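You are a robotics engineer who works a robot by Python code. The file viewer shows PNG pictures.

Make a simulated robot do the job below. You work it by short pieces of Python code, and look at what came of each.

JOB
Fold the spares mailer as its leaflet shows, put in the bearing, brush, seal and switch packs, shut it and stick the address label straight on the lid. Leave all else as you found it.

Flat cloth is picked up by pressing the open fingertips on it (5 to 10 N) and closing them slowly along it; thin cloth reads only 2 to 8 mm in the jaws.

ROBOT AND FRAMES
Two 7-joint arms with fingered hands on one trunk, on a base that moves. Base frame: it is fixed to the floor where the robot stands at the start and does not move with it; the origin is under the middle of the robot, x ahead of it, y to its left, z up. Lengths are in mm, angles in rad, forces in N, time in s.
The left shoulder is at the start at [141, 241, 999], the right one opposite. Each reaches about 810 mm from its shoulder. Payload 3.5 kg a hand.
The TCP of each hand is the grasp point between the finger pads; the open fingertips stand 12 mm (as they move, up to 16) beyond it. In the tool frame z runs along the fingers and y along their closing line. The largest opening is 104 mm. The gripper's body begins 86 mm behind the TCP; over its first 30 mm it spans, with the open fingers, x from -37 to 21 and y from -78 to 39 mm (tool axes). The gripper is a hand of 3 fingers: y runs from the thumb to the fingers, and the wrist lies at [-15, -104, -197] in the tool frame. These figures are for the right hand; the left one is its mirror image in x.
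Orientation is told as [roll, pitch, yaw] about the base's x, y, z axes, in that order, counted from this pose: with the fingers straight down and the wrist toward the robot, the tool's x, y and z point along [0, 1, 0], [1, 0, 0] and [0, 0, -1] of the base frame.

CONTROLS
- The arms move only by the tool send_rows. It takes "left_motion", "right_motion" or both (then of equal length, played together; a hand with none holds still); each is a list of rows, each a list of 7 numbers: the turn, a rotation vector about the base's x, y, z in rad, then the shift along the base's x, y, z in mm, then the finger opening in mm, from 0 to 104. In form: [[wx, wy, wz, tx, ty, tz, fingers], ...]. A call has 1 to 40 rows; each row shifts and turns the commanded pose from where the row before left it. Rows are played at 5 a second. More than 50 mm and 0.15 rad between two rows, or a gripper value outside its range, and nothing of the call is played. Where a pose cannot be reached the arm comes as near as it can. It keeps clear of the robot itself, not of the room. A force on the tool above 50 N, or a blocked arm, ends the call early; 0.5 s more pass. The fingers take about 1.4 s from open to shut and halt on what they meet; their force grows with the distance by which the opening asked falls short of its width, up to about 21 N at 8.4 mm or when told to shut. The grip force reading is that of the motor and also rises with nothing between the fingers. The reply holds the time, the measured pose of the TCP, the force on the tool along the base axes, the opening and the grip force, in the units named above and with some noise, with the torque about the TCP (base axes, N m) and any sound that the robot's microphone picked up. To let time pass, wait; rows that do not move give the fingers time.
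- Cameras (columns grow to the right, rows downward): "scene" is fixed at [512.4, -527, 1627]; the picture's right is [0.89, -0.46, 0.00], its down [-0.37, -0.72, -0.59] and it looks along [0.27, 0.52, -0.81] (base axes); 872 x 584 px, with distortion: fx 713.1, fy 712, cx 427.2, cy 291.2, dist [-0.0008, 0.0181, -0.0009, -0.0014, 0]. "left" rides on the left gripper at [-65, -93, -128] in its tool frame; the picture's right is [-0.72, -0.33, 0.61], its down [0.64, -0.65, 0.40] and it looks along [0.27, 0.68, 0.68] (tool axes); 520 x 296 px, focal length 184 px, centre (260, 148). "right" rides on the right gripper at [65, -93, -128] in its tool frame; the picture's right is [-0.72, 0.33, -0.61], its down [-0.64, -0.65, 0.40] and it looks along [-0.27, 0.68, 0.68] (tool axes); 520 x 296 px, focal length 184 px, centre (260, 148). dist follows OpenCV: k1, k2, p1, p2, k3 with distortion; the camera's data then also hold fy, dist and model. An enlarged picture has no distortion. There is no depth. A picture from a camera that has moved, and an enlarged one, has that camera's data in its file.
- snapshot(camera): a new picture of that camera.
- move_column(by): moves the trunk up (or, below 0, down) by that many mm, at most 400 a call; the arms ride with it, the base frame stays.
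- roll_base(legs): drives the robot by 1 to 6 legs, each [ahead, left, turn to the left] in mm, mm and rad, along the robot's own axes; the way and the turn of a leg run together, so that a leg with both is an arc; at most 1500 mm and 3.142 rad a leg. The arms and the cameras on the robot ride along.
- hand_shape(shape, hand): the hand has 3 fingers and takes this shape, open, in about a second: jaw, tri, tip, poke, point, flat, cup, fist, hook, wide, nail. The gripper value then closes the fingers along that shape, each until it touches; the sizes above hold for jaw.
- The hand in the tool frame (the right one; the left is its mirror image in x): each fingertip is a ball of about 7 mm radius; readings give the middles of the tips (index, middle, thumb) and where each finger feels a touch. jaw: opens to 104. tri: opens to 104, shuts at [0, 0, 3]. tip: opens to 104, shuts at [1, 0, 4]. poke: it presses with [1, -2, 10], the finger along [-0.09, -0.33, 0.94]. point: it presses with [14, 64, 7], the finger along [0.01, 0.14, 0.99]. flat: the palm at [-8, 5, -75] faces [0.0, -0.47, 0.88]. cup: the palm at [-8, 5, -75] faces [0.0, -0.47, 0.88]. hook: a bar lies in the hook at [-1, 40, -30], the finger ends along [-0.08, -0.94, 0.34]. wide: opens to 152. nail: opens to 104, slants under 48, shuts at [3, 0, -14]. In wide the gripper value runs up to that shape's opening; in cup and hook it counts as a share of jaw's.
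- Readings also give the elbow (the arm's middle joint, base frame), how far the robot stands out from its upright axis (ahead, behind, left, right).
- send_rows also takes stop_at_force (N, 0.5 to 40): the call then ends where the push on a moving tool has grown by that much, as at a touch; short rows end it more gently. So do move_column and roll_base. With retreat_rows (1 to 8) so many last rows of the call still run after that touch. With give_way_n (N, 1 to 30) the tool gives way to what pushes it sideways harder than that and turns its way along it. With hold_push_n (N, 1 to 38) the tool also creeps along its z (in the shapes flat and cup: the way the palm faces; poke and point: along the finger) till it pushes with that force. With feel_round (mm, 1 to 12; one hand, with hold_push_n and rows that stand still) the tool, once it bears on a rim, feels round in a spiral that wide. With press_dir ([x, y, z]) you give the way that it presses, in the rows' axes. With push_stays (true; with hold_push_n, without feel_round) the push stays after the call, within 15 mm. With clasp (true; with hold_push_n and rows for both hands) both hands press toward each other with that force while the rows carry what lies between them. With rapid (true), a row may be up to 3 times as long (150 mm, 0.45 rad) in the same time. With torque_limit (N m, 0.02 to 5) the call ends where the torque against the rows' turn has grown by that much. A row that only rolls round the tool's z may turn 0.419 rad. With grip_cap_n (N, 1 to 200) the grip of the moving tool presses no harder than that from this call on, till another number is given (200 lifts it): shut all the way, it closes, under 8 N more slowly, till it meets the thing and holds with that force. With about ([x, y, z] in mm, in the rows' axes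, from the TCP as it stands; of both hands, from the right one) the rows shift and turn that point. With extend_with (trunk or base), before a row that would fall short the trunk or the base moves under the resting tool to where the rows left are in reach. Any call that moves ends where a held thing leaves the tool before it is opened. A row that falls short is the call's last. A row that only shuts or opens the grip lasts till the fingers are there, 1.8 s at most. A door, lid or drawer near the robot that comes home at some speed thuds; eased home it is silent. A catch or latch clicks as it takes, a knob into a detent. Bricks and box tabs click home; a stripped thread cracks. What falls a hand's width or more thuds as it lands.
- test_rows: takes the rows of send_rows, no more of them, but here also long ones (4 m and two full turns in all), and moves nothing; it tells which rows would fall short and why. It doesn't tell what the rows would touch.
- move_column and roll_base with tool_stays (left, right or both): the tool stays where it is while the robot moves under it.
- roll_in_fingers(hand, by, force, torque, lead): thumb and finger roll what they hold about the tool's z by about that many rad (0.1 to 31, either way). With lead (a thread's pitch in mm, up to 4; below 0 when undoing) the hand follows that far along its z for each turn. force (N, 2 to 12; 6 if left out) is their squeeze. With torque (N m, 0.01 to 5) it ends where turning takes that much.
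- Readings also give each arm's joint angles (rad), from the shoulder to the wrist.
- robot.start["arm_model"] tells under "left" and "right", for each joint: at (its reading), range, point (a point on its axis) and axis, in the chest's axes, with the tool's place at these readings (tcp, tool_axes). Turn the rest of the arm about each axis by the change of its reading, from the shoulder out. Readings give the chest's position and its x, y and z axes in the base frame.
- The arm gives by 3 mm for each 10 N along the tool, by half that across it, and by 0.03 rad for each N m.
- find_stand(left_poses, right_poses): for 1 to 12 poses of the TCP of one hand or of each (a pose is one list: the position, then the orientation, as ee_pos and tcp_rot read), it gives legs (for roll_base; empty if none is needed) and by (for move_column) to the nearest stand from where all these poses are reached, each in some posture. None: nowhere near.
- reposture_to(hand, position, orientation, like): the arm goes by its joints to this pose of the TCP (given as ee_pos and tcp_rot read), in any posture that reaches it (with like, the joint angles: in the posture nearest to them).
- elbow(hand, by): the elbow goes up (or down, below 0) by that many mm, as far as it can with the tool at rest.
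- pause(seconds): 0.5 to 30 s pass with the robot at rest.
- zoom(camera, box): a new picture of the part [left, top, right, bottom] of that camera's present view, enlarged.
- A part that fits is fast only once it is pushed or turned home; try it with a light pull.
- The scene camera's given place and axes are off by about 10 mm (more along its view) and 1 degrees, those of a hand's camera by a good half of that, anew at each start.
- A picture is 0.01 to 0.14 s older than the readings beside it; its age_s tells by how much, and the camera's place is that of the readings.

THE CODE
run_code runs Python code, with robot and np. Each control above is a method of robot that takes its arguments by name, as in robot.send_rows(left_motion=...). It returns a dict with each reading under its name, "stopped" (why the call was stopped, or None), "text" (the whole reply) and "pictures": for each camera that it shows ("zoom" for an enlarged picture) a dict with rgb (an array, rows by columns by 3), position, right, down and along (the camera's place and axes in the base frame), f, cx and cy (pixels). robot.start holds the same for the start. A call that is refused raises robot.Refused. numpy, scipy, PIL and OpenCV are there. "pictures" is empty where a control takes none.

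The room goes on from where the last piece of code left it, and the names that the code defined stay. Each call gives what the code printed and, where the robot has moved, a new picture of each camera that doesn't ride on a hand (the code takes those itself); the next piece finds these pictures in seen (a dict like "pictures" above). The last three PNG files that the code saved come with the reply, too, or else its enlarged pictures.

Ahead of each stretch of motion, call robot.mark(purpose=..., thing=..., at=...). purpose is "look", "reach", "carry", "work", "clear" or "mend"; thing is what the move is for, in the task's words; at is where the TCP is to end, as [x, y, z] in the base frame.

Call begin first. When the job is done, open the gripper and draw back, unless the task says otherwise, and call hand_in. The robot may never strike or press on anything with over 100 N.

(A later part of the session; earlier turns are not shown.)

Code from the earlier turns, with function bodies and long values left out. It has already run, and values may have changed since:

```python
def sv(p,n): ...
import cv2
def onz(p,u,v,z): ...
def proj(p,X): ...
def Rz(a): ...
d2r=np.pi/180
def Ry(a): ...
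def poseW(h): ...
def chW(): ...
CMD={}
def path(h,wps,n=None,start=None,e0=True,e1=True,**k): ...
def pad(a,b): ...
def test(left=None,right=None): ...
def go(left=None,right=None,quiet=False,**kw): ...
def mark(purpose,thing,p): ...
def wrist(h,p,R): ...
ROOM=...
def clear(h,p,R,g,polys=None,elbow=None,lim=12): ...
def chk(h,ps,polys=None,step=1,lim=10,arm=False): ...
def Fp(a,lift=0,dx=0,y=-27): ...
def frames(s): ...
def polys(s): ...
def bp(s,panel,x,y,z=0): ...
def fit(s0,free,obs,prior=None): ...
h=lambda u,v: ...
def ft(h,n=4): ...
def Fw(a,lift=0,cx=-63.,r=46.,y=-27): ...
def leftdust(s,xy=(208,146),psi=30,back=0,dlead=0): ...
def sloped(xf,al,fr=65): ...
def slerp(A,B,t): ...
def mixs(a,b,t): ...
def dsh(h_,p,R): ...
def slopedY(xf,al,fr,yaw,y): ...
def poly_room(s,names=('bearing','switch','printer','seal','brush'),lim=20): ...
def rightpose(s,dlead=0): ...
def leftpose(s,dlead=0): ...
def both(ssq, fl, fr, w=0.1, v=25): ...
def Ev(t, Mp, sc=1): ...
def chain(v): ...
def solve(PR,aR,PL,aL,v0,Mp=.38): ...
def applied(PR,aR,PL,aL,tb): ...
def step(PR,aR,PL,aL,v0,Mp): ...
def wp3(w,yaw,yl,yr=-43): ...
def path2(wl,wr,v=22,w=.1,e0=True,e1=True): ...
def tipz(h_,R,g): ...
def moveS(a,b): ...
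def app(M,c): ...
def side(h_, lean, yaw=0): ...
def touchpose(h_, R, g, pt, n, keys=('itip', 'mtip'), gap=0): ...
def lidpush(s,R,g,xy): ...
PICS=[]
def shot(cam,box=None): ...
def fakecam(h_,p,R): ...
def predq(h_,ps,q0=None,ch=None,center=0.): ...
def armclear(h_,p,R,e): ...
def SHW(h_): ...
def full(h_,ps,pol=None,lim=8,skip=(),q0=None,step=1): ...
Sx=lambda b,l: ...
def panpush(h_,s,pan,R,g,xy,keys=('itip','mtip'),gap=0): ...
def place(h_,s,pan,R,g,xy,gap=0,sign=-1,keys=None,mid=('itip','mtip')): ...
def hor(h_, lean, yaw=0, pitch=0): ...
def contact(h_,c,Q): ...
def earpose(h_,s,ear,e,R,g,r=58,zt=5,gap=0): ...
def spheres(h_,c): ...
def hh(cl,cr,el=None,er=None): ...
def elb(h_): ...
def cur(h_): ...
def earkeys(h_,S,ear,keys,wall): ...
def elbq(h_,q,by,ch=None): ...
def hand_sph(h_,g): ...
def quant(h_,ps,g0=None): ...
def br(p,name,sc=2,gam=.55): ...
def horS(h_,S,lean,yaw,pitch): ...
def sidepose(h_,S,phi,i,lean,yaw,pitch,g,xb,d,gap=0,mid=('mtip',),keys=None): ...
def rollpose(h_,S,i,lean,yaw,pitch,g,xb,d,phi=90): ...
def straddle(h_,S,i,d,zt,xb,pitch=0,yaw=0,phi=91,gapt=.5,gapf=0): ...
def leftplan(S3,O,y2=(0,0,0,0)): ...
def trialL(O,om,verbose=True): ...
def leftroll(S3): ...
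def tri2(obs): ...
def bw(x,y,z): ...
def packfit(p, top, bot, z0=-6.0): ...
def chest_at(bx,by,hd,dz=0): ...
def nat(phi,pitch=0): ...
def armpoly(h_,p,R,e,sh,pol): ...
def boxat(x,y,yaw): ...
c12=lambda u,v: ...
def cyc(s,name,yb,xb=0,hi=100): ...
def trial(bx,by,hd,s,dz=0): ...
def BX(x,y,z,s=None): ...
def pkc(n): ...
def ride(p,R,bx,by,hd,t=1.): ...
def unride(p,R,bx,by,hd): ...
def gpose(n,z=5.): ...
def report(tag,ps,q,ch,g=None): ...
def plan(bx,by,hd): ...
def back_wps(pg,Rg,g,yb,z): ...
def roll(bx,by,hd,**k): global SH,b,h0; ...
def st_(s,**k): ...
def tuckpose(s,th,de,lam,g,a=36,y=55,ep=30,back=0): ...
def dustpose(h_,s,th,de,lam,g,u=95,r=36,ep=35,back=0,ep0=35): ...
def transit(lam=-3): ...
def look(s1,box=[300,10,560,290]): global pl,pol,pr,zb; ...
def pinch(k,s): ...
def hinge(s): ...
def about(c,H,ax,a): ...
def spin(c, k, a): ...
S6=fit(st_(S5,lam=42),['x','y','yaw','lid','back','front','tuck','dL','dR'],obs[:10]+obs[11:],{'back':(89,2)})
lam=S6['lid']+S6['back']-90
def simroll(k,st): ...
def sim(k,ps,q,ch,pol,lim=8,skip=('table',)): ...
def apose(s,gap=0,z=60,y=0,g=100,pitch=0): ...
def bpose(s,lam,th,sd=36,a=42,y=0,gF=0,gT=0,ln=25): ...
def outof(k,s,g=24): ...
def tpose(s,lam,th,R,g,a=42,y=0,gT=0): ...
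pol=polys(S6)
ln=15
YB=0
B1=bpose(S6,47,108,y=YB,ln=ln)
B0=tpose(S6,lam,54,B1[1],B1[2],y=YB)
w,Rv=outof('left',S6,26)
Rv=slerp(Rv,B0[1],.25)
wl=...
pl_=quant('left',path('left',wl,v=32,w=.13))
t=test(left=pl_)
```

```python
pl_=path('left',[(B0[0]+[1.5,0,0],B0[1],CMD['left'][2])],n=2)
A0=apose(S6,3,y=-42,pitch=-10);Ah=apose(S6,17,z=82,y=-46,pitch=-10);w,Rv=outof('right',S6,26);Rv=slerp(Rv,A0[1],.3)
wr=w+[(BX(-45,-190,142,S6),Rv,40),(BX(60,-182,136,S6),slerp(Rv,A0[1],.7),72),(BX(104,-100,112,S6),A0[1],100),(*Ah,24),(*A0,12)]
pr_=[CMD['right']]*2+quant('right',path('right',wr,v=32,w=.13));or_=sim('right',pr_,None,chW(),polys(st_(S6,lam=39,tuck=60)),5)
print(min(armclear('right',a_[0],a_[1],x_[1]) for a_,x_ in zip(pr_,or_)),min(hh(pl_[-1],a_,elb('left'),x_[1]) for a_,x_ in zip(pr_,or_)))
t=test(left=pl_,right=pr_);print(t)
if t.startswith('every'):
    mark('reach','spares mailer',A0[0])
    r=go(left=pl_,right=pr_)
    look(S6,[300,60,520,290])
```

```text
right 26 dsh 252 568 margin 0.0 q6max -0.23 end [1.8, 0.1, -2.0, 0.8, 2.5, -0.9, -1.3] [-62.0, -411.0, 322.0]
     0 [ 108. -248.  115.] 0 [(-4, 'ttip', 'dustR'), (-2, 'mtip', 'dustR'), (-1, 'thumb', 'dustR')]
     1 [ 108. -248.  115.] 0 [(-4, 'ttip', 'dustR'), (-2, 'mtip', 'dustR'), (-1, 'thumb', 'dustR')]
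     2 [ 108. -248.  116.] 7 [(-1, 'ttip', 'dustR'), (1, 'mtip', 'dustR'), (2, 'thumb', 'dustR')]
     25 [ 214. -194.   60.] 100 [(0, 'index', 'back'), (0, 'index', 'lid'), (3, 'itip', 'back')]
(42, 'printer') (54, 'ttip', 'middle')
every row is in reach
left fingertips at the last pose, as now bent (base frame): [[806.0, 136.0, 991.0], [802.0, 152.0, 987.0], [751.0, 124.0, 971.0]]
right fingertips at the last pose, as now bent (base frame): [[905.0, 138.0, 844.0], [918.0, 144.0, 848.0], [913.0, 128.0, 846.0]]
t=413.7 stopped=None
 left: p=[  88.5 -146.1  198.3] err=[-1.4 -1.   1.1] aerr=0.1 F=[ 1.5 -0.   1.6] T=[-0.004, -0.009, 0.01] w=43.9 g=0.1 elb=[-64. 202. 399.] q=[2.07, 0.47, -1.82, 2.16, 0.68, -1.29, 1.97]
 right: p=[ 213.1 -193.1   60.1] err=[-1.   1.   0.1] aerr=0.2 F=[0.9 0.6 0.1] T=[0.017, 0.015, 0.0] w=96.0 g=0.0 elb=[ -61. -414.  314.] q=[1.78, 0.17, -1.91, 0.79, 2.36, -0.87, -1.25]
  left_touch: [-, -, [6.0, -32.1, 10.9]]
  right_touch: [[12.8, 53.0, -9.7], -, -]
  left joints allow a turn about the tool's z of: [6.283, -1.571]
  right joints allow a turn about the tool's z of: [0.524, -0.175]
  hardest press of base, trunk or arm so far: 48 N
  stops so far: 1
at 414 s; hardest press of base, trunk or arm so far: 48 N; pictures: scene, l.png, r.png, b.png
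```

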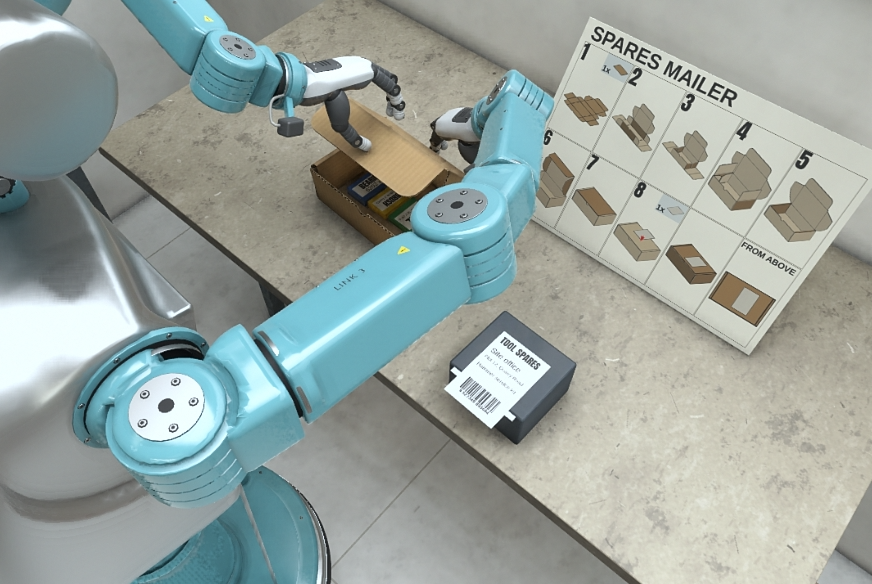

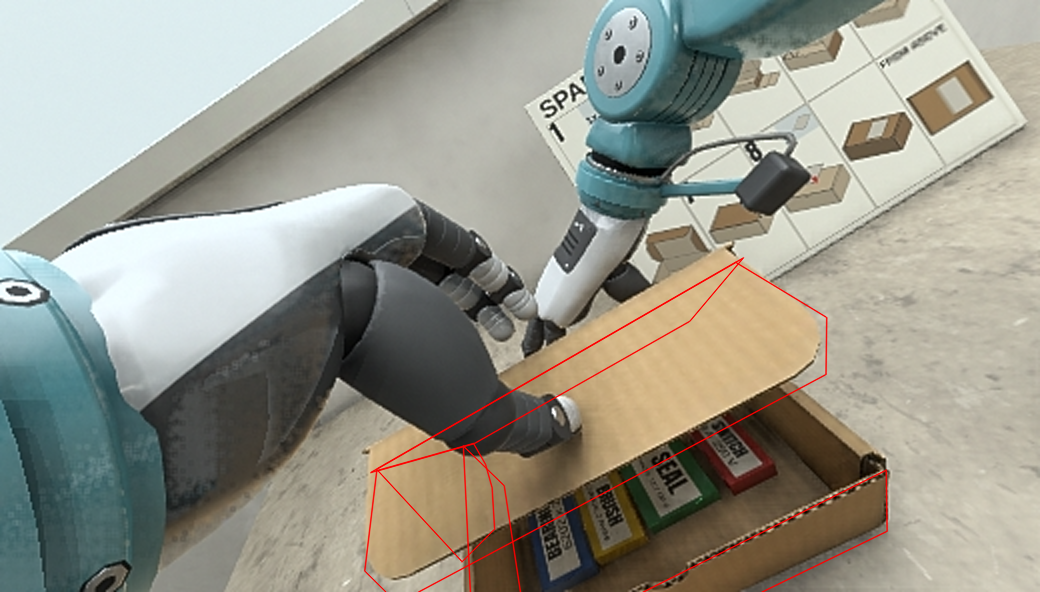

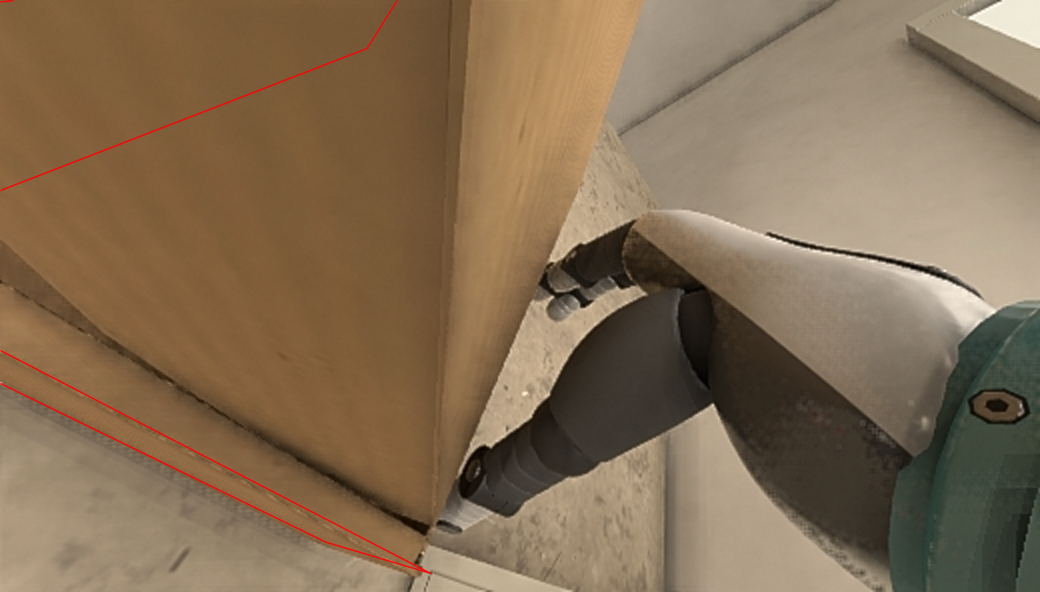

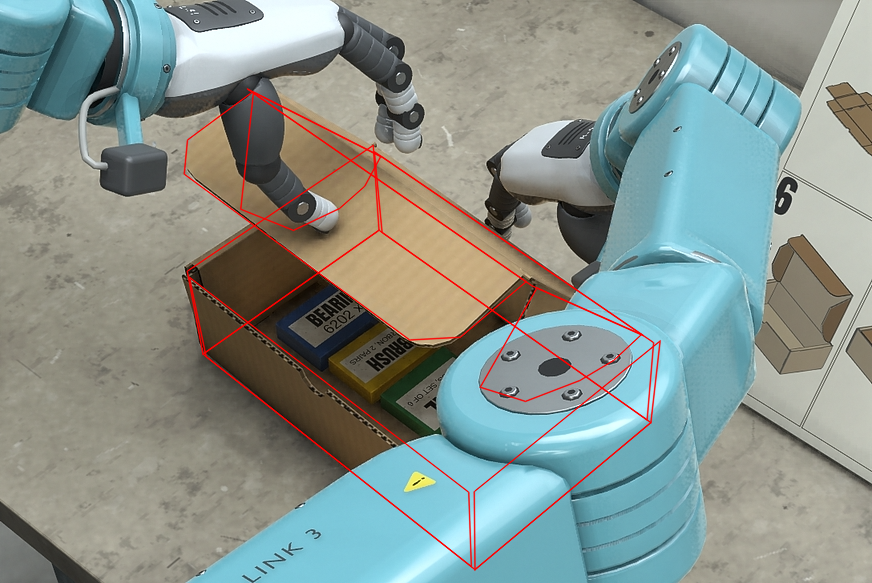

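```python
g0=CMD['left'][2]
def bp2(l_,t_,**k): c=bpose(S6,l_,t_,y=YB,ln=ln,**k);return c
wl=[tpose(S6,41,72,B1[1],g0,a=43),tpose(S6,44,92,B1[1],g0,a=43),tpose(S6,48,108,bp2(48,108)[1],g0,a=43),tpose(S6,57,109,bp2(57,109)[1],g0,a=43)]
ps=path('left',wl,v=11,w=.08);ol=sim('left',ps,None,chW(),None);print(contact('left',ps[-1],polys(st_(S6,lam=57,tuck=109))['lid']),min(hh(a_,CMD['right'],x_[1],elb('right')) for a_,x_ in zip(ps,ol)))
t=test(left=ps);assert t.startswith('every'),t
mark('work','tuck flap of the mailer',ps[-1][0])
r=go(left=ps,stop_at_force=16)
look(st_(S6,lam=57,tuck=102),[300,80,500,260])
```

```text
left 9 dsh 313 330 margin 0.31 q6max -1.29 end [1.9, 0.4, -2.0, 2.2, 0.2, -1.5, 2.2] [-52.0, 186.0, 340.0]
[(-1.4, 'mtip', [111.0, -137.0, 135.0]), (0.9, 'itip', [108.0, -153.0, 139.0])] (54, 'itip', 'palm')
t=417.3 stopped=None
 left: p=[  80.6 -144.7  125.5] err=[-1.1  0.1 -0.3] aerr=0.3 F=[-3.5  0.9  3. ] T=[0.034, 0.169, -0.01] w=43.2 g=0.1 elb=[-50. 186. 338.] q=[1.86, 0.41, -1.99, 2.21, 0.2, -1.45, 2.15]
 right: p=[ 212.8 -192.8   60.5] err=[-1.2  1.2  0.5] aerr=0.2 F=[1.2 1.1 0.3] T=[0.037, 0.039, -0.07] w=94.1 g=0.0 elb=[ -66. -416.  316.] q=[1.78, 0.16, -1.91, 0.78, 2.36, -0.88, -1.25]
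  left_touch: [-, -, [1.2, -26.5, 7.2]]
  right_touch: [[13.2, 47.0, -9.1], -, -]
  left joints allow a turn about the tool's z of: [6.283, -1.222]
  hardest press of base, trunk or arm so far: 48 N
  stops so far: 1
at 417 s; hardest press of base, trunk or arm so far: 48 N; pictures: scene, l.png, r.png, b.png
```

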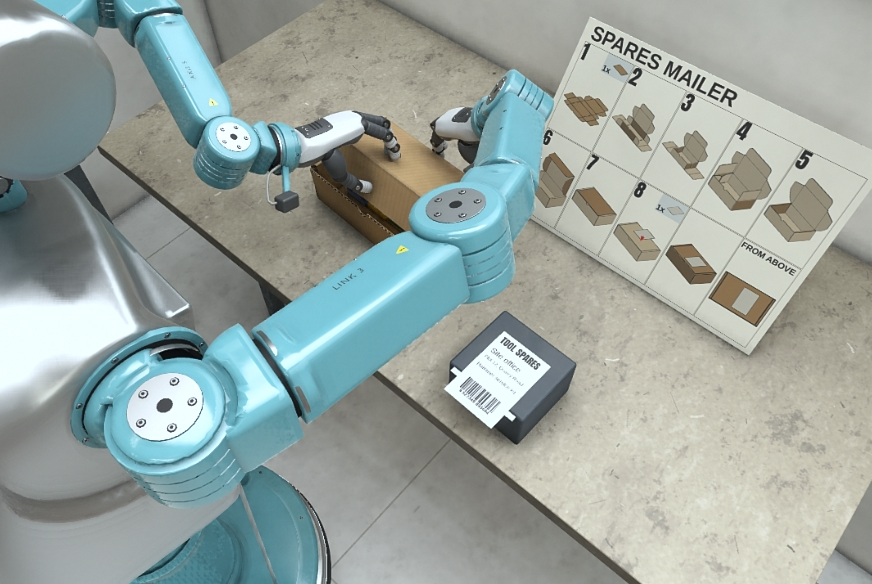

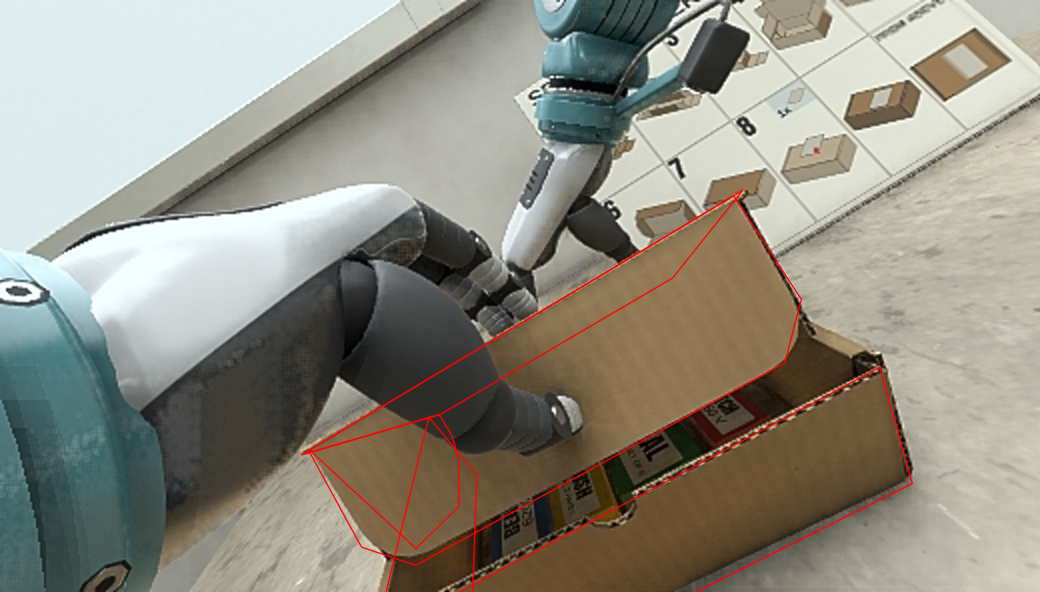

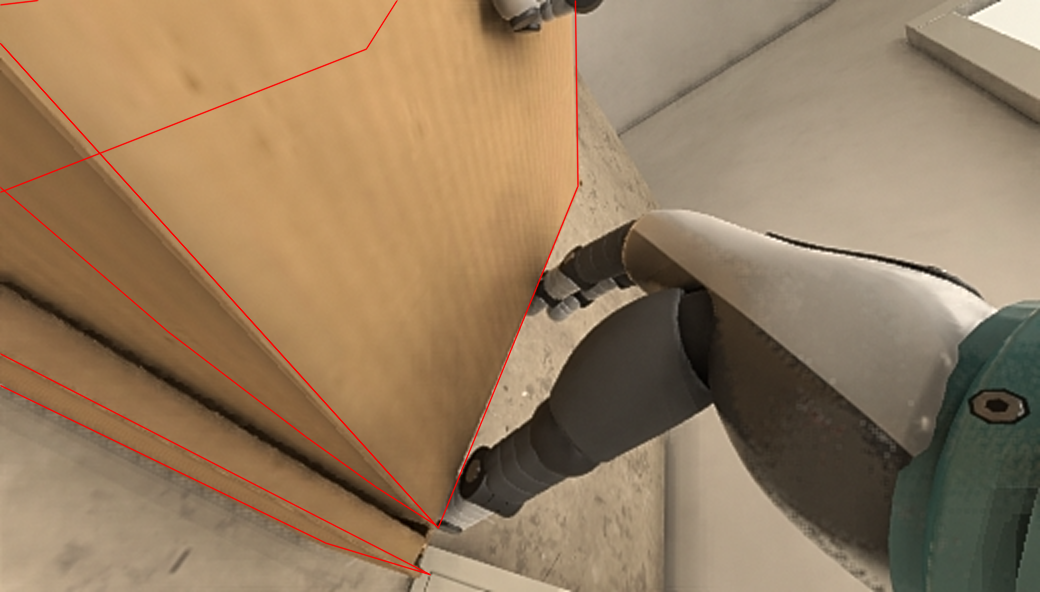

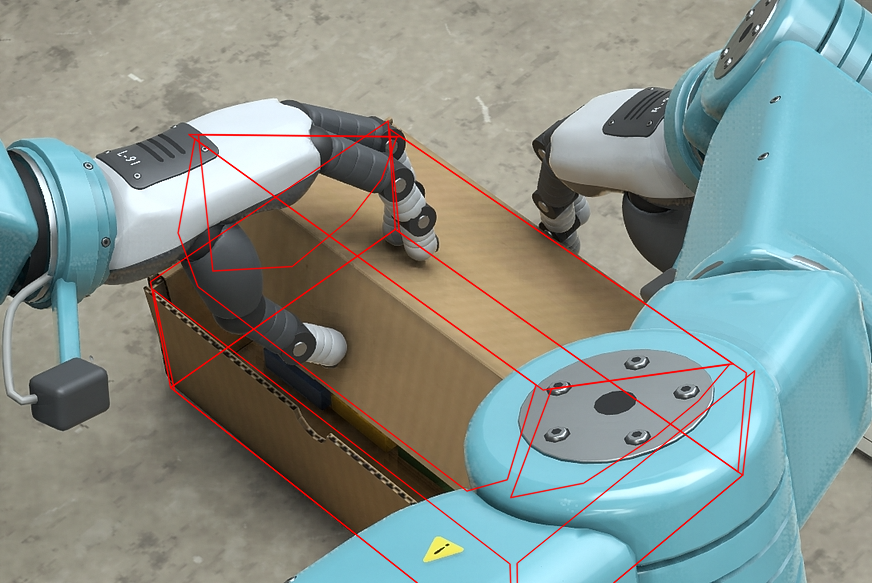

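```python
wl=[tpose(S6,l_,t_,bp2(l_,109)[1],g0,a=43) for l_,t_ in((63,110),(69,108))]
ps=path('left',wl,v=9,w=.08);t=test(left=ps);assert t.startswith('every'),t
r=go(left=ps,stop_at_force=9)
look(st_(S6,lam=69,tuck=103),[300,80,500,260])
```

```text
t=419.1 stopped=None
 left: p=[  67.9 -144.7  100.1] err=[-3.4 -0.5  0.2] aerr=0.6 F=[-2.6  1.7  2.7] T=[-0.017, 0.093, -0.02] w=45.3 g=0.1 elb=[-48. 163. 305.] q=[1.76, 0.33, -2.16, 2.2, -0.15, -1.65, 2.25]
 right: p=[ 212.9 -192.8   60.4] err=[-1.1  1.3  0.4] aerr=0.2 F=[2.2 0.4 1.4] T=[0.052, 0.023, -0.06] w=94.6 g=0.0 elb=[ -60. -414.  313.] q=[1.78, 0.16, -1.91, 0.78, 2.36, -0.87, -1.25]
  left_touch: [-, -, [1.6, -25.4, 7.6]]
  right_touch: [[13.2, 45.9, -10.1], -, -]
  left joints allow a turn about the tool's z of: [6.109, -0.698]
  hardest press of base, trunk or arm so far: 48 N
  stops so far: 1
at 419 s; hardest press of base, trunk or arm so far: 48 N; pictures: scene, l.png, r.png, b.png
```

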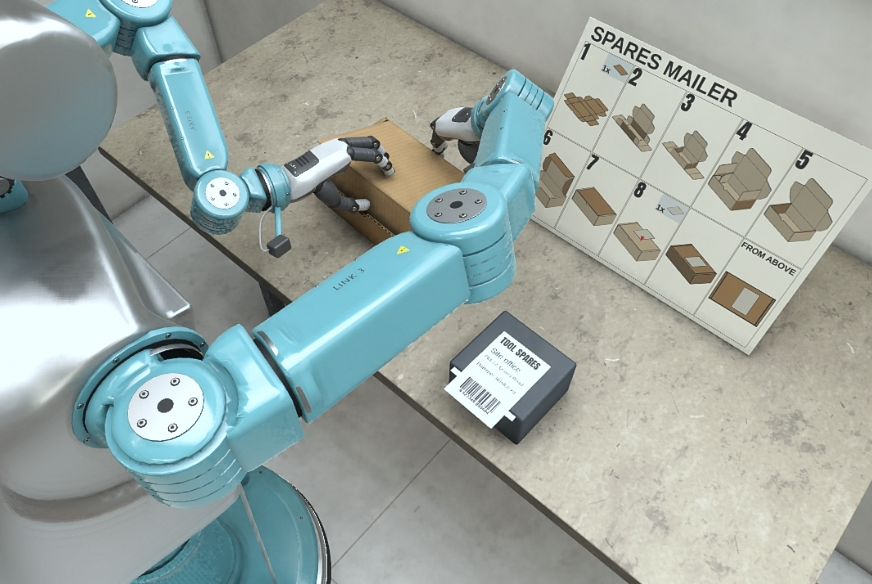

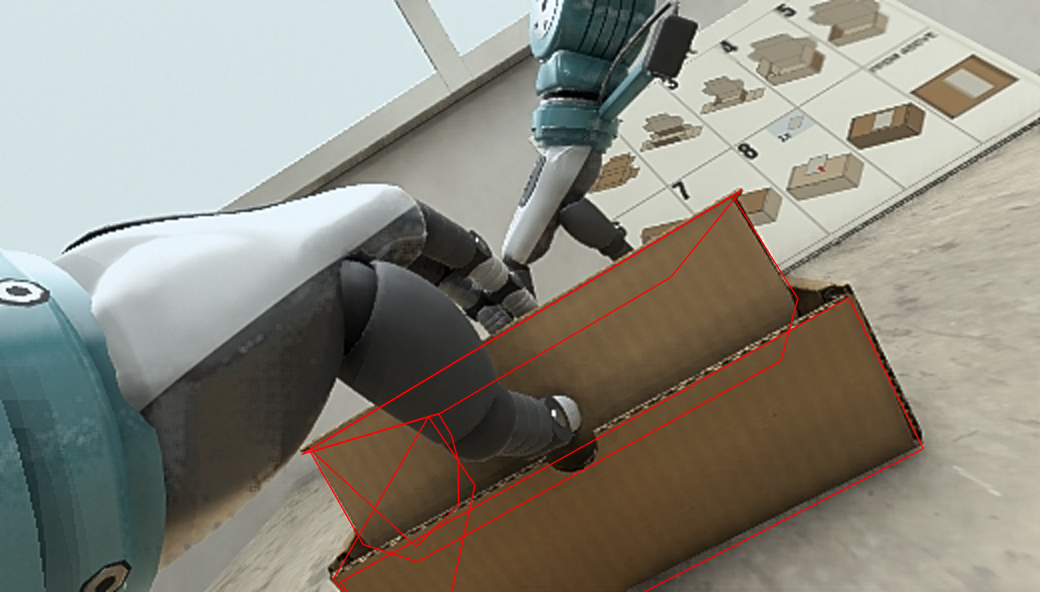

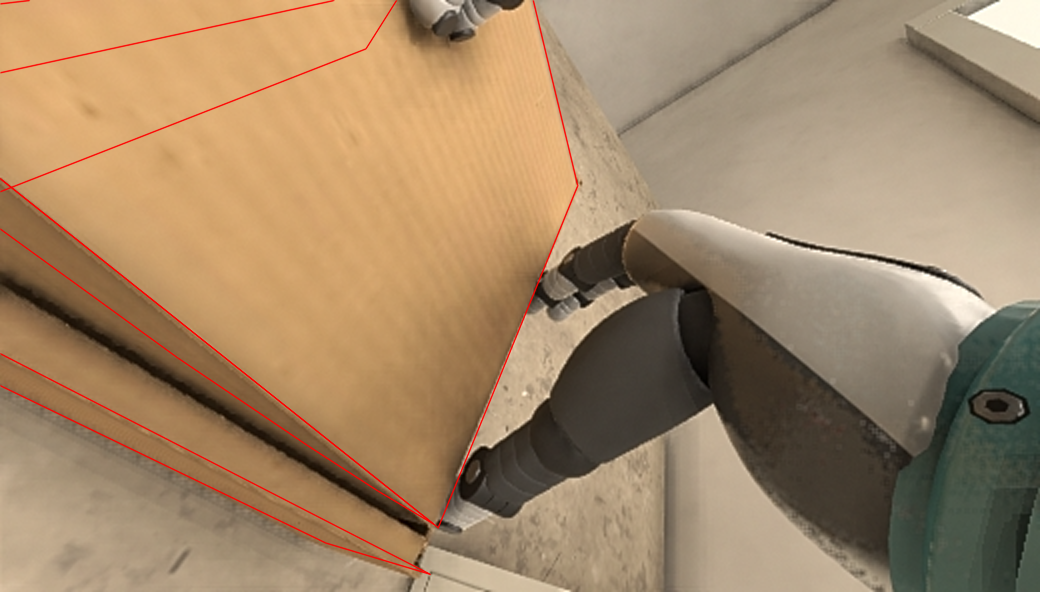

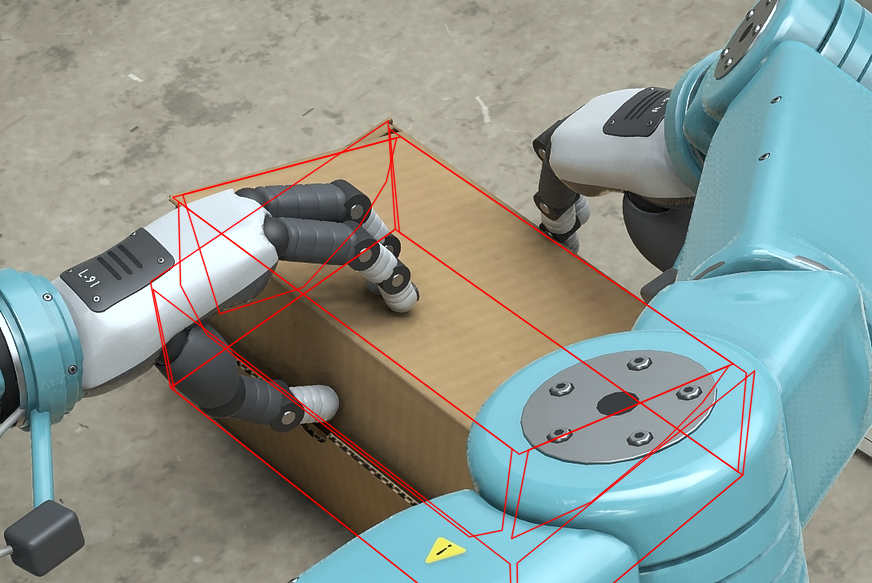

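```python
def fpose(s,lam,pitch,g,ln,sd=36,y=12,gF=0):
    F=bp(st_(s,lam=lam),'lid',297-sd,y,-8.5-gF);R=nat(s['yaw'],pitch)@Ry(ln*d2r)
    if wrist('left',np.zeros(3),R)[1]<wrist('left',np.zeros(3),nat(s['yaw'],pitch))[1]: R=nat(s['yaw'],pitch)@Ry(-ln*d2r)
    return (F-R@np.array([11,7+g/2,4]),R,g)
p,R,g=CMD['left'];print(np.degrees(np.arcsin(R[2,1])),(np.linalg.inv(frames(st_(S6,lam=69))['lid'])@[*(p+R@[11,7+g/2,4]),1])[:3])
K=[(71.5,-23,45,13),(76,-11,54,10),(83,-3,62,7),(89,0,62,5),(91.5,0,62,5)]
wl=[fpose(S6,*k_,sd=35) for k_ in K]
for k_,c in zip(K,wl): print(k_,c[0].round(),contact('left',c,polys(st_(S6,lam=k_[0],tuck=97))['front'])[:1],contact('left',c,polys(st_(S6,lam=k_[0],tuck=97))['tuck'])[:1])
ps=quant('left',path('left',wl,v=10,w=.09));ol=sim('left',ps,None,chW(),None);print(min(hh(a_,CMD['right'],x_[1],elb('right')) for a_,x_ in zip(ps,ol)))
t=test(left=ps);assert t.startswith('every'),t
mark('work','lid of the mailer',ps[-1][0])
r=go(left=ps,stop_at_force=12)
look(st_(S6,lam=90,tuck=88),[300,80,500,260])
```

```text
41.57300568402401 [261.5  10.4  -7.3]
(71.5, -23, 45, 13) [  66. -143.  105.] [(16.2, 'ttip', [40.0, -142.0, 91.0])] [(5.9, 'ttip', [40.0, -142.0, 91.0])]
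(76, -11, 54, 10) [  58. -143.  102.] [(25.2, 'ttip', [25.0, -141.0, 92.0])] [(21.0, 'ttip', [25.0, -141.0, 92.0])]
(83, -3, 62, 7) [  51. -142.   93.] [(31.7, 'ttip', [13.0, -141.0, 88.0])] [(27.2, 'mtip', [90.0, -134.0, 89.0])]
(89, 0, 62, 5) [  49. -143.   82.] [(29.8, 'ttip', [11.0, -141.0, 79.0])] [(27.2, 'mtip', [88.0, -134.0, 77.0])]
(91.5, 0, 62, 5) [  49. -143.   77.] [(28.9, 'ttip', [11.0, -141.0, 74.0])] [(27.2, 'mtip', [87.0, -134.0, 72.0])]
left 11 dsh 309 360 margin 0.29 q6max -1.31 end [1.9, 0.3, -1.9, 2.0, 0.9, -1.3, 1.9] [-47.0, 162.0, 355.0]
(77, 'middle', 'index')
t=422.2 stopped=None
 left: p=[  48.5 -142.5   78.4] err=[-0.5  0.1  1.1] aerr=0.5 F=[1.  0.1 5.7] T=[0.066, -0.187, -0.01] w=63.1 g=0.0 elb=[-46. 162. 354.] q=[1.92, 0.33, -1.89, 2.01, 0.89, -1.32, 1.88]
 right: p=[ 212.9 -192.8   60.3] err=[-1.1  1.3  0.3] aerr=0.2 F=[-0.3 -0.4  0.9] T=[0.009, -0.004, -0.02] w=95.1 g=0.1 elb=[ -60. -414.  313.] q=[1.78, 0.16, -1.91, 0.78, 2.36, -0.87, -1.25]
  left_touch: [-, [14.7, 38.2, 12.5], -]
  right_touch: [[12.9, 45.0, -9.5], -, -]
  left joints allow a turn about the tool's z of: [1.047, -1.745]
  hardest press of base, trunk or arm so far: 48 N
  stops so far: 1
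at 422 s; hardest press of base, trunk or arm so far: 48 N; pictures: scene, l.png, r.png, b.png
```

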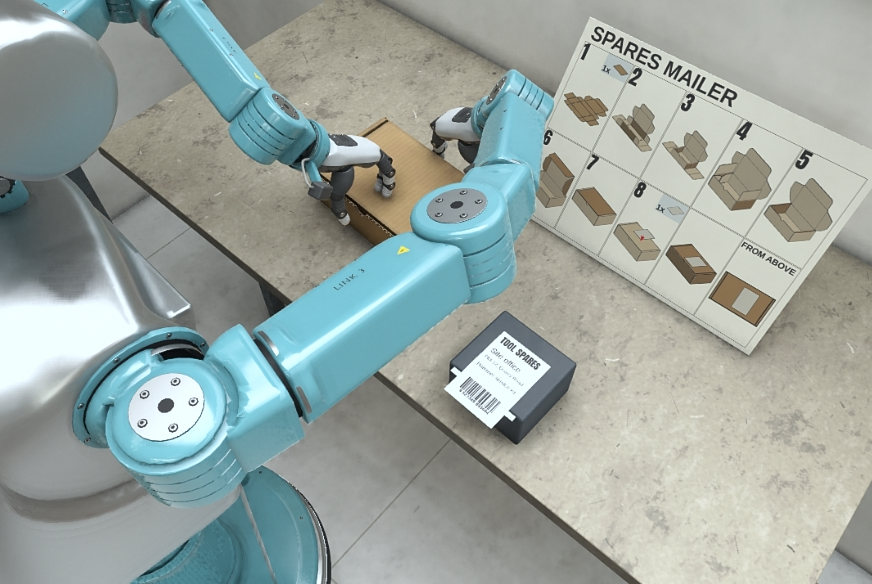

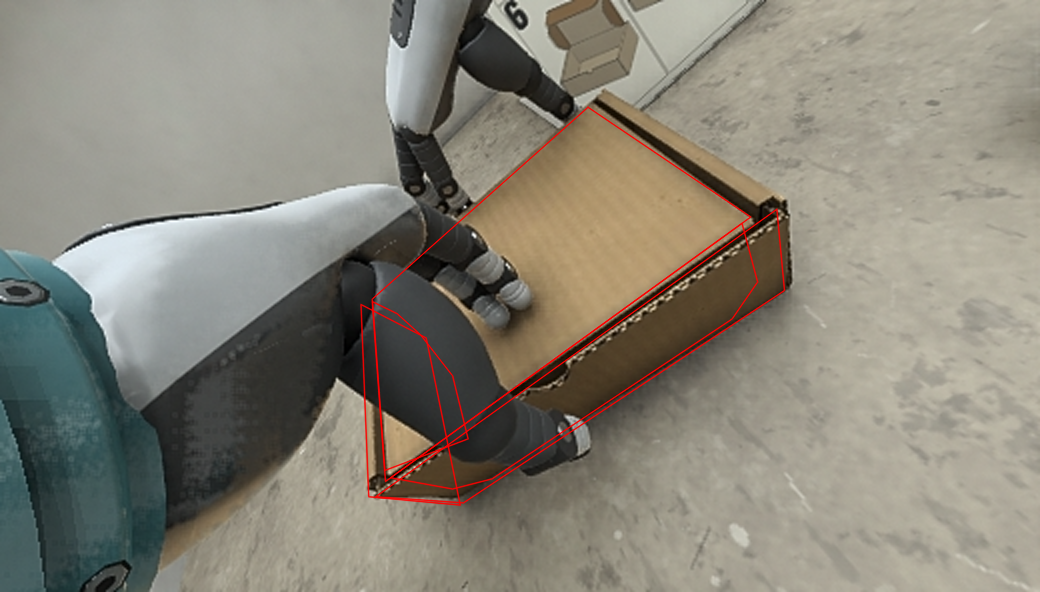

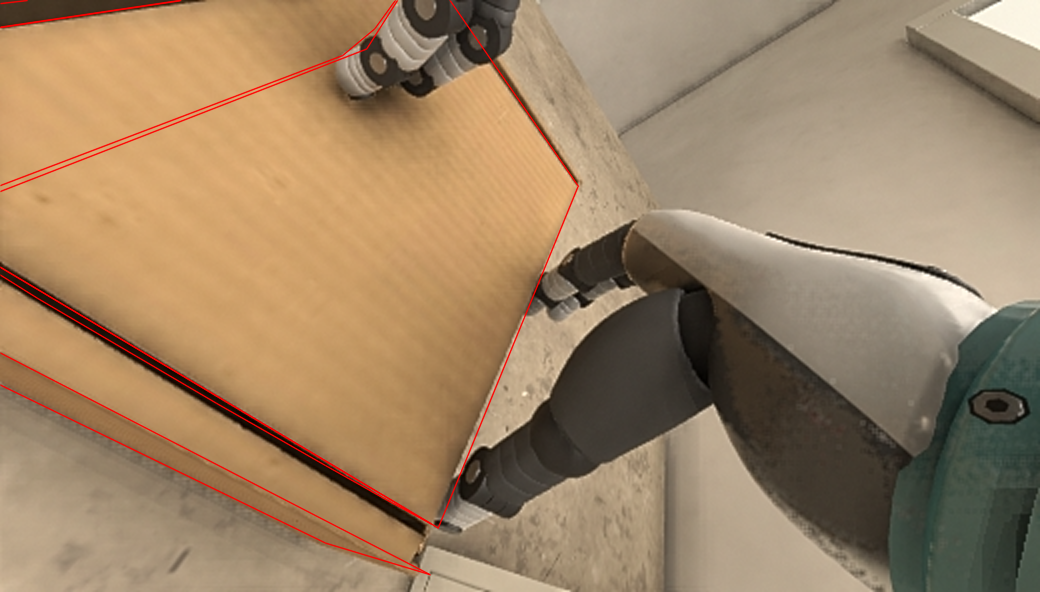

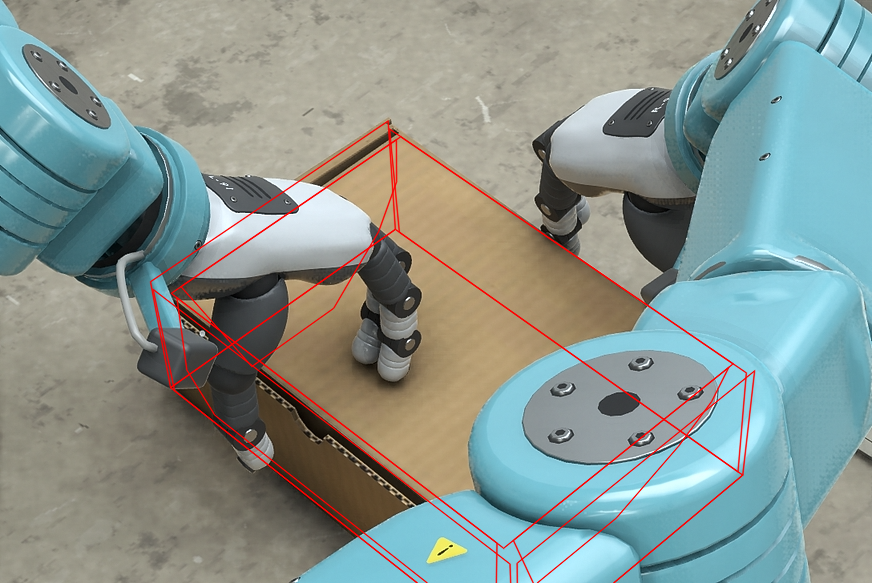

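```python
zp=shot('scene',[425,300,595,450]); sv(zp,'a.png')
zq=shot('scene',[435,355,535,440]); sv(zq,'b.png')
zf=shot('scene',[600,190,810,345]); sv(zf,'c.png')
```

```text
at 422 s; hardest press of base, trunk or arm so far: 48 N; pictures: a.png, b.png, c.png
```

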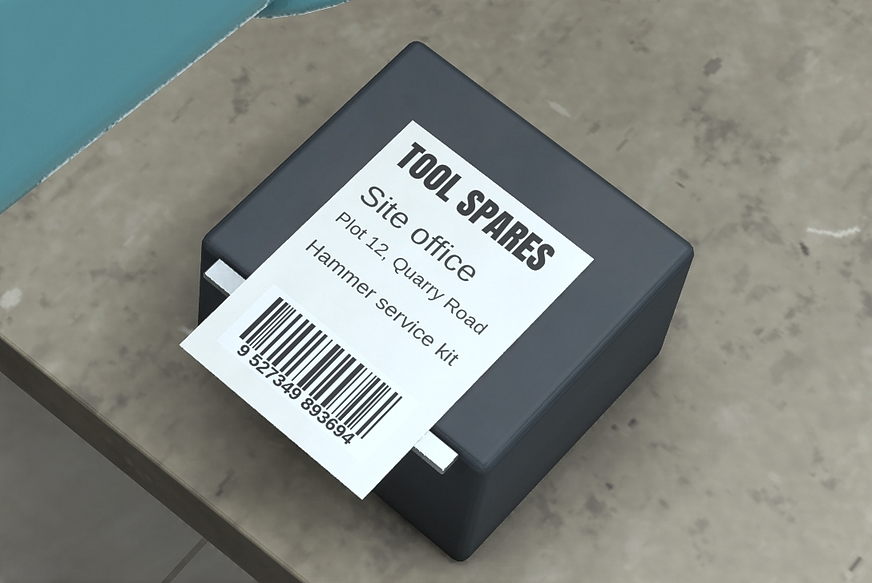

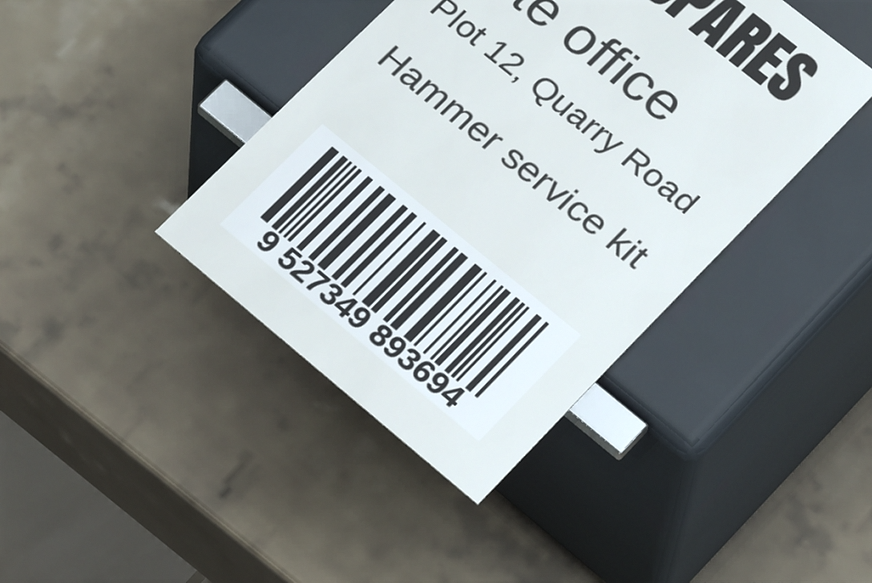

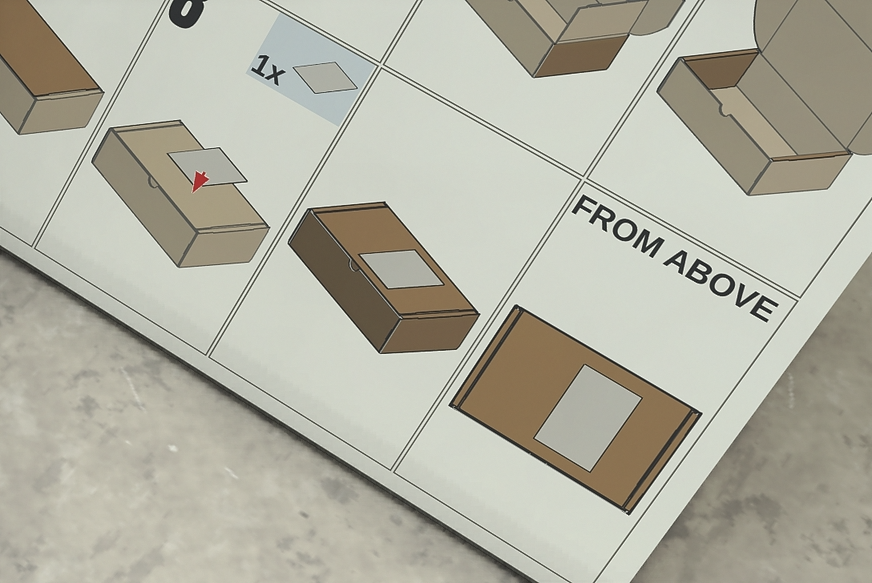

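```python
Hm=cv2.getPerspectiveTransform(np.float32([(518,305),(702,412),(629,514),(449,406)]),np.float32([(78.5,121.5),(78.5,-121.5),(-78.5,-121.5),(-78.5,121.5)]))
LL=cv2.perspectiveTransform(np.float32([[(585,363),(642,397),(590,472),(534,438)]]),Hm)[0];print(LL.round(1),LL.mean(0))
pf=packfit(zp,{0:(416,39),1:(695,250),2:(484,470),3:(201,243)},{1:(662,353),2:(460,562)})
zl_=-6+pf[5]
for dz in(0,2):
    Lc=np.array([onz(zp,*uv,zl_+dz) for uv in[(413,120),(594,259),(362,499),(179,346)]]);print(Lc.round(1),[np.linalg.norm(Lc[i]-Lc[(i+1)%4]).round(1) for i in range(4)],np.degrees(np.arctan2(*(Lc[0]-Lc[3]+Lc[1]-Lc[2])[[1,0]])))
print('bar',[onz(zq,*uv,zl_-1).round(1) for uv in[(226,80),(198,106),(648,426),(620,456)]])
# second view: left hand camera picture that saw the printer
for i,(t,c,p_) in list(enumerate(PICS))[-60:]:
    if c!='scene' and p_['f']<200:
        uv=proj(p_,Lc[3]);a_=(Lc[3]-p_['position'])@p_['along']
        if a_>0 and 0<uv[0]<520 and 0<uv[1]<296: print(i,t,c,uv.round(),round(a_))
```

```text
[[ 57.8  19.2]
 [ 57.  -56.5]
 [-58.1 -57.5]
 [-57.5  18. ]] [ -0.2 -19.2]
[ -11.2 -459.4   -2.3  106.7  116.9   70.8] 0.8
[[  18.7 -421.8   64.8]
 [  15.6 -497.5   64.8]
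 [ -98.2 -493.4   64.8]
 [ -95.7 -418.    64.8]] [np.float64(75.8), np.float64(113.9), np.float64(75.4), np.float64(114.5)] -1.9922989473793262
[[  17.6 -422.4   66.8]
 [  14.6 -497.9   66.8]
 [ -99.  -493.8   66.8]
 [ -96.5 -418.6   66.8]] [np.float64(75.6), np.float64(113.6), np.float64(75.2), np.float64(114.2)] -1.9922989473793045
bar [array([ -63.2, -407.2,   63.8]), array([ -70.6, -406.8,   63.8]), array([ -66.9, -506.3,   63.8]), array([ -74.6, -506.1,   63.8])]
212 384.3 left [250. 107.] 701
216 387.8 left [247. 108.] 660
at 422 s; hardest press of base, trunk or arm so far: 48 N; pictures: none, as the robot has not moved
```

```python
Lc=np.array([onz(zp,*uv,65.3) for uv in[(413,120),(594,259),(362,499),(179,346)]]);LY=-2.
ROOM['printer']=([-73,-521,-6],[45,-398,65]);ROOM['label']=([-99,-498,64],[19,-417,66])
S7=st_(S6,lam=91.5,tuck=88,dL=89,dR=89,front=86);pol=polys(S7)
def lgrasp(Lc,yaw,g,depth=11.2,back=0,dz=0,pitch=-78):
    R=nat(yaw,pitch);ex=Rz(yaw*d2r)@[1,0,0];P_=(Lc[2]+Lc[3])/2+ex*(depth-back)+[0,0,dz]
    return (P_-R@np.array([-1.5,-1,3.5]),R,g)
G0=lgrasp(Lc,LY,32,back=36,dz=1);G=lgrasp(Lc,LY,30)
p,R,g=CMD['right']
wr=[(p+[5,-6,30],R,96),(np.array([190,-290,135.]),nat(50,-12),76),(np.array([125,-390,170.]),nat(8,-34),54),(np.array([40,-445,175.]),nat(0,-72),36),(np.array([-60,-456,128.]),nat(LY,-79),32),(G0[0]+[-2,0,26],G0[1],32),G0]
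pr_=quant('right',path('right',wr,v=36,w=.13));or_=sim('right',pr_+[G],None,chW(),pol,14,skip=());print(np.array([x_[0] for x_ in or_]).round(1)[::3]);print([dsh('right',a_[0],a_[1]) for a_ in pr_],[x_[1].round().tolist() for x_ in or_][::4])
print(min(armclear('right',a_[0],a_[1],x_[1]) for a_,x_ in zip(pr_,or_)),test(right=pr_+[G]))
p,R,g=CMD['left'];RL=horS('left',S7,0,0,-8)
wl=[(p+[0,0,22],R,g,12),(BX(-10,50,128,S7),slerp(R,RL,.5),50),(BX(46,70,124,S7),RL,40)]
pl_=quant('left',path('left',wl,v=30,w=.13));ol=sim('left',pl_+[(BX(50,-19,80,S7),RL,40)],None,chW(),pol,10)
A,B=pad(pl_,pr_);oa,ob=pad(ol[:-1],or_[:-1]);print([hh(a_,b_,x_[1],y_[1])[0] for a_,b_,x_,y_ in zip(A,B,oa,ob)][:14])
```

```text
right 27 dsh 271 560 margin 0.0 q6max 2.01 end [1.0, 1.1, -2.3, 2.1, 1.5, 2.0, -0.9] [-284.0, -648.0, 214.0]
     0 [ 218. -197.   80.] 100 [(9, 'itip', 'back'), (9, 'itip', 'lid'), (10, 'ttip', 'back')]
     26 [ -89. -455.   67.] 30 [(10, 'ttip', 'printer'), (12, 'thumb', 'label'), (12, 'ttip', 'label')]
[[ 1.8  0.2 -1.9  0.8  2.4 -0.9 -1.2]
 [ 1.9  0.4 -1.9  1.1  2.4 -0.8 -1. ]
 [ 2.1  0.6 -2.1  1.4  2.3 -0.4 -0.6]
 [ 2.6  0.6 -2.6  1.9  2.5  0.2 -0.3]
 [ 2.6  0.8 -2.6  2.3  2.9  0.8 -0.9]
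 [ 2.3  1.1 -2.6  2.4  2.7  1.1 -1. ]
 [ 1.9  1.2 -2.6  2.4  2.1  1.5 -0.9]
 [ 1.5  1.2 -2.6  2.3  1.6  1.9 -0.9]
 [ 1.1  1.2 -2.5  2.2  1.4  2.  -1. ]]
[560, 557, 545, 529, 513, 495, 476, 453, 427, 401, 374, 347, 322, 301, 284, 274, 272, 275, 277, 275, 278, 286, 291, 294, 312, 330] [[-62.0, -413.0, 325.0], [-91.0, -504.0, 366.0], [-147.0, -551.0, 450.0], [-206.0, -594.0, 470.0], [-246.0, -657.0, 350.0], [-268.0, -664.0, 291.0], [-291.0, -654.0, 222.0]]
(56, 'label') every row is in reach
right fingertips at the last pose, as now bent (base frame): [[735.0, -207.0, 899.0], [742.0, -224.0, 910.0], [713.0, -222.0, 798.0]]
left 18 dsh 356 538 margin 0.49 q6max -0.68 end [1.7, 0.2, -1.6, 1.0, 2.0, -0.9, -1.0] [-41.0, 121.0, 306.0]
     0 [  49. -143.   84.] 62 [(6, 'mtip', 'lid'), (8, 'itip', 'lid')]
     17 [ 175. -169.   80.] 40 [(1, 'itip', 'lid'), (1, 'ttip', 'lid'), (2, 'mtip', 'lid')]
[88, 94, 101, 107, 112, 120, 132, 146, 161, 177, 193, 210, 229, 244]
at 422 s; hardest press of base, trunk or arm so far: 48 N; pictures: scene
```

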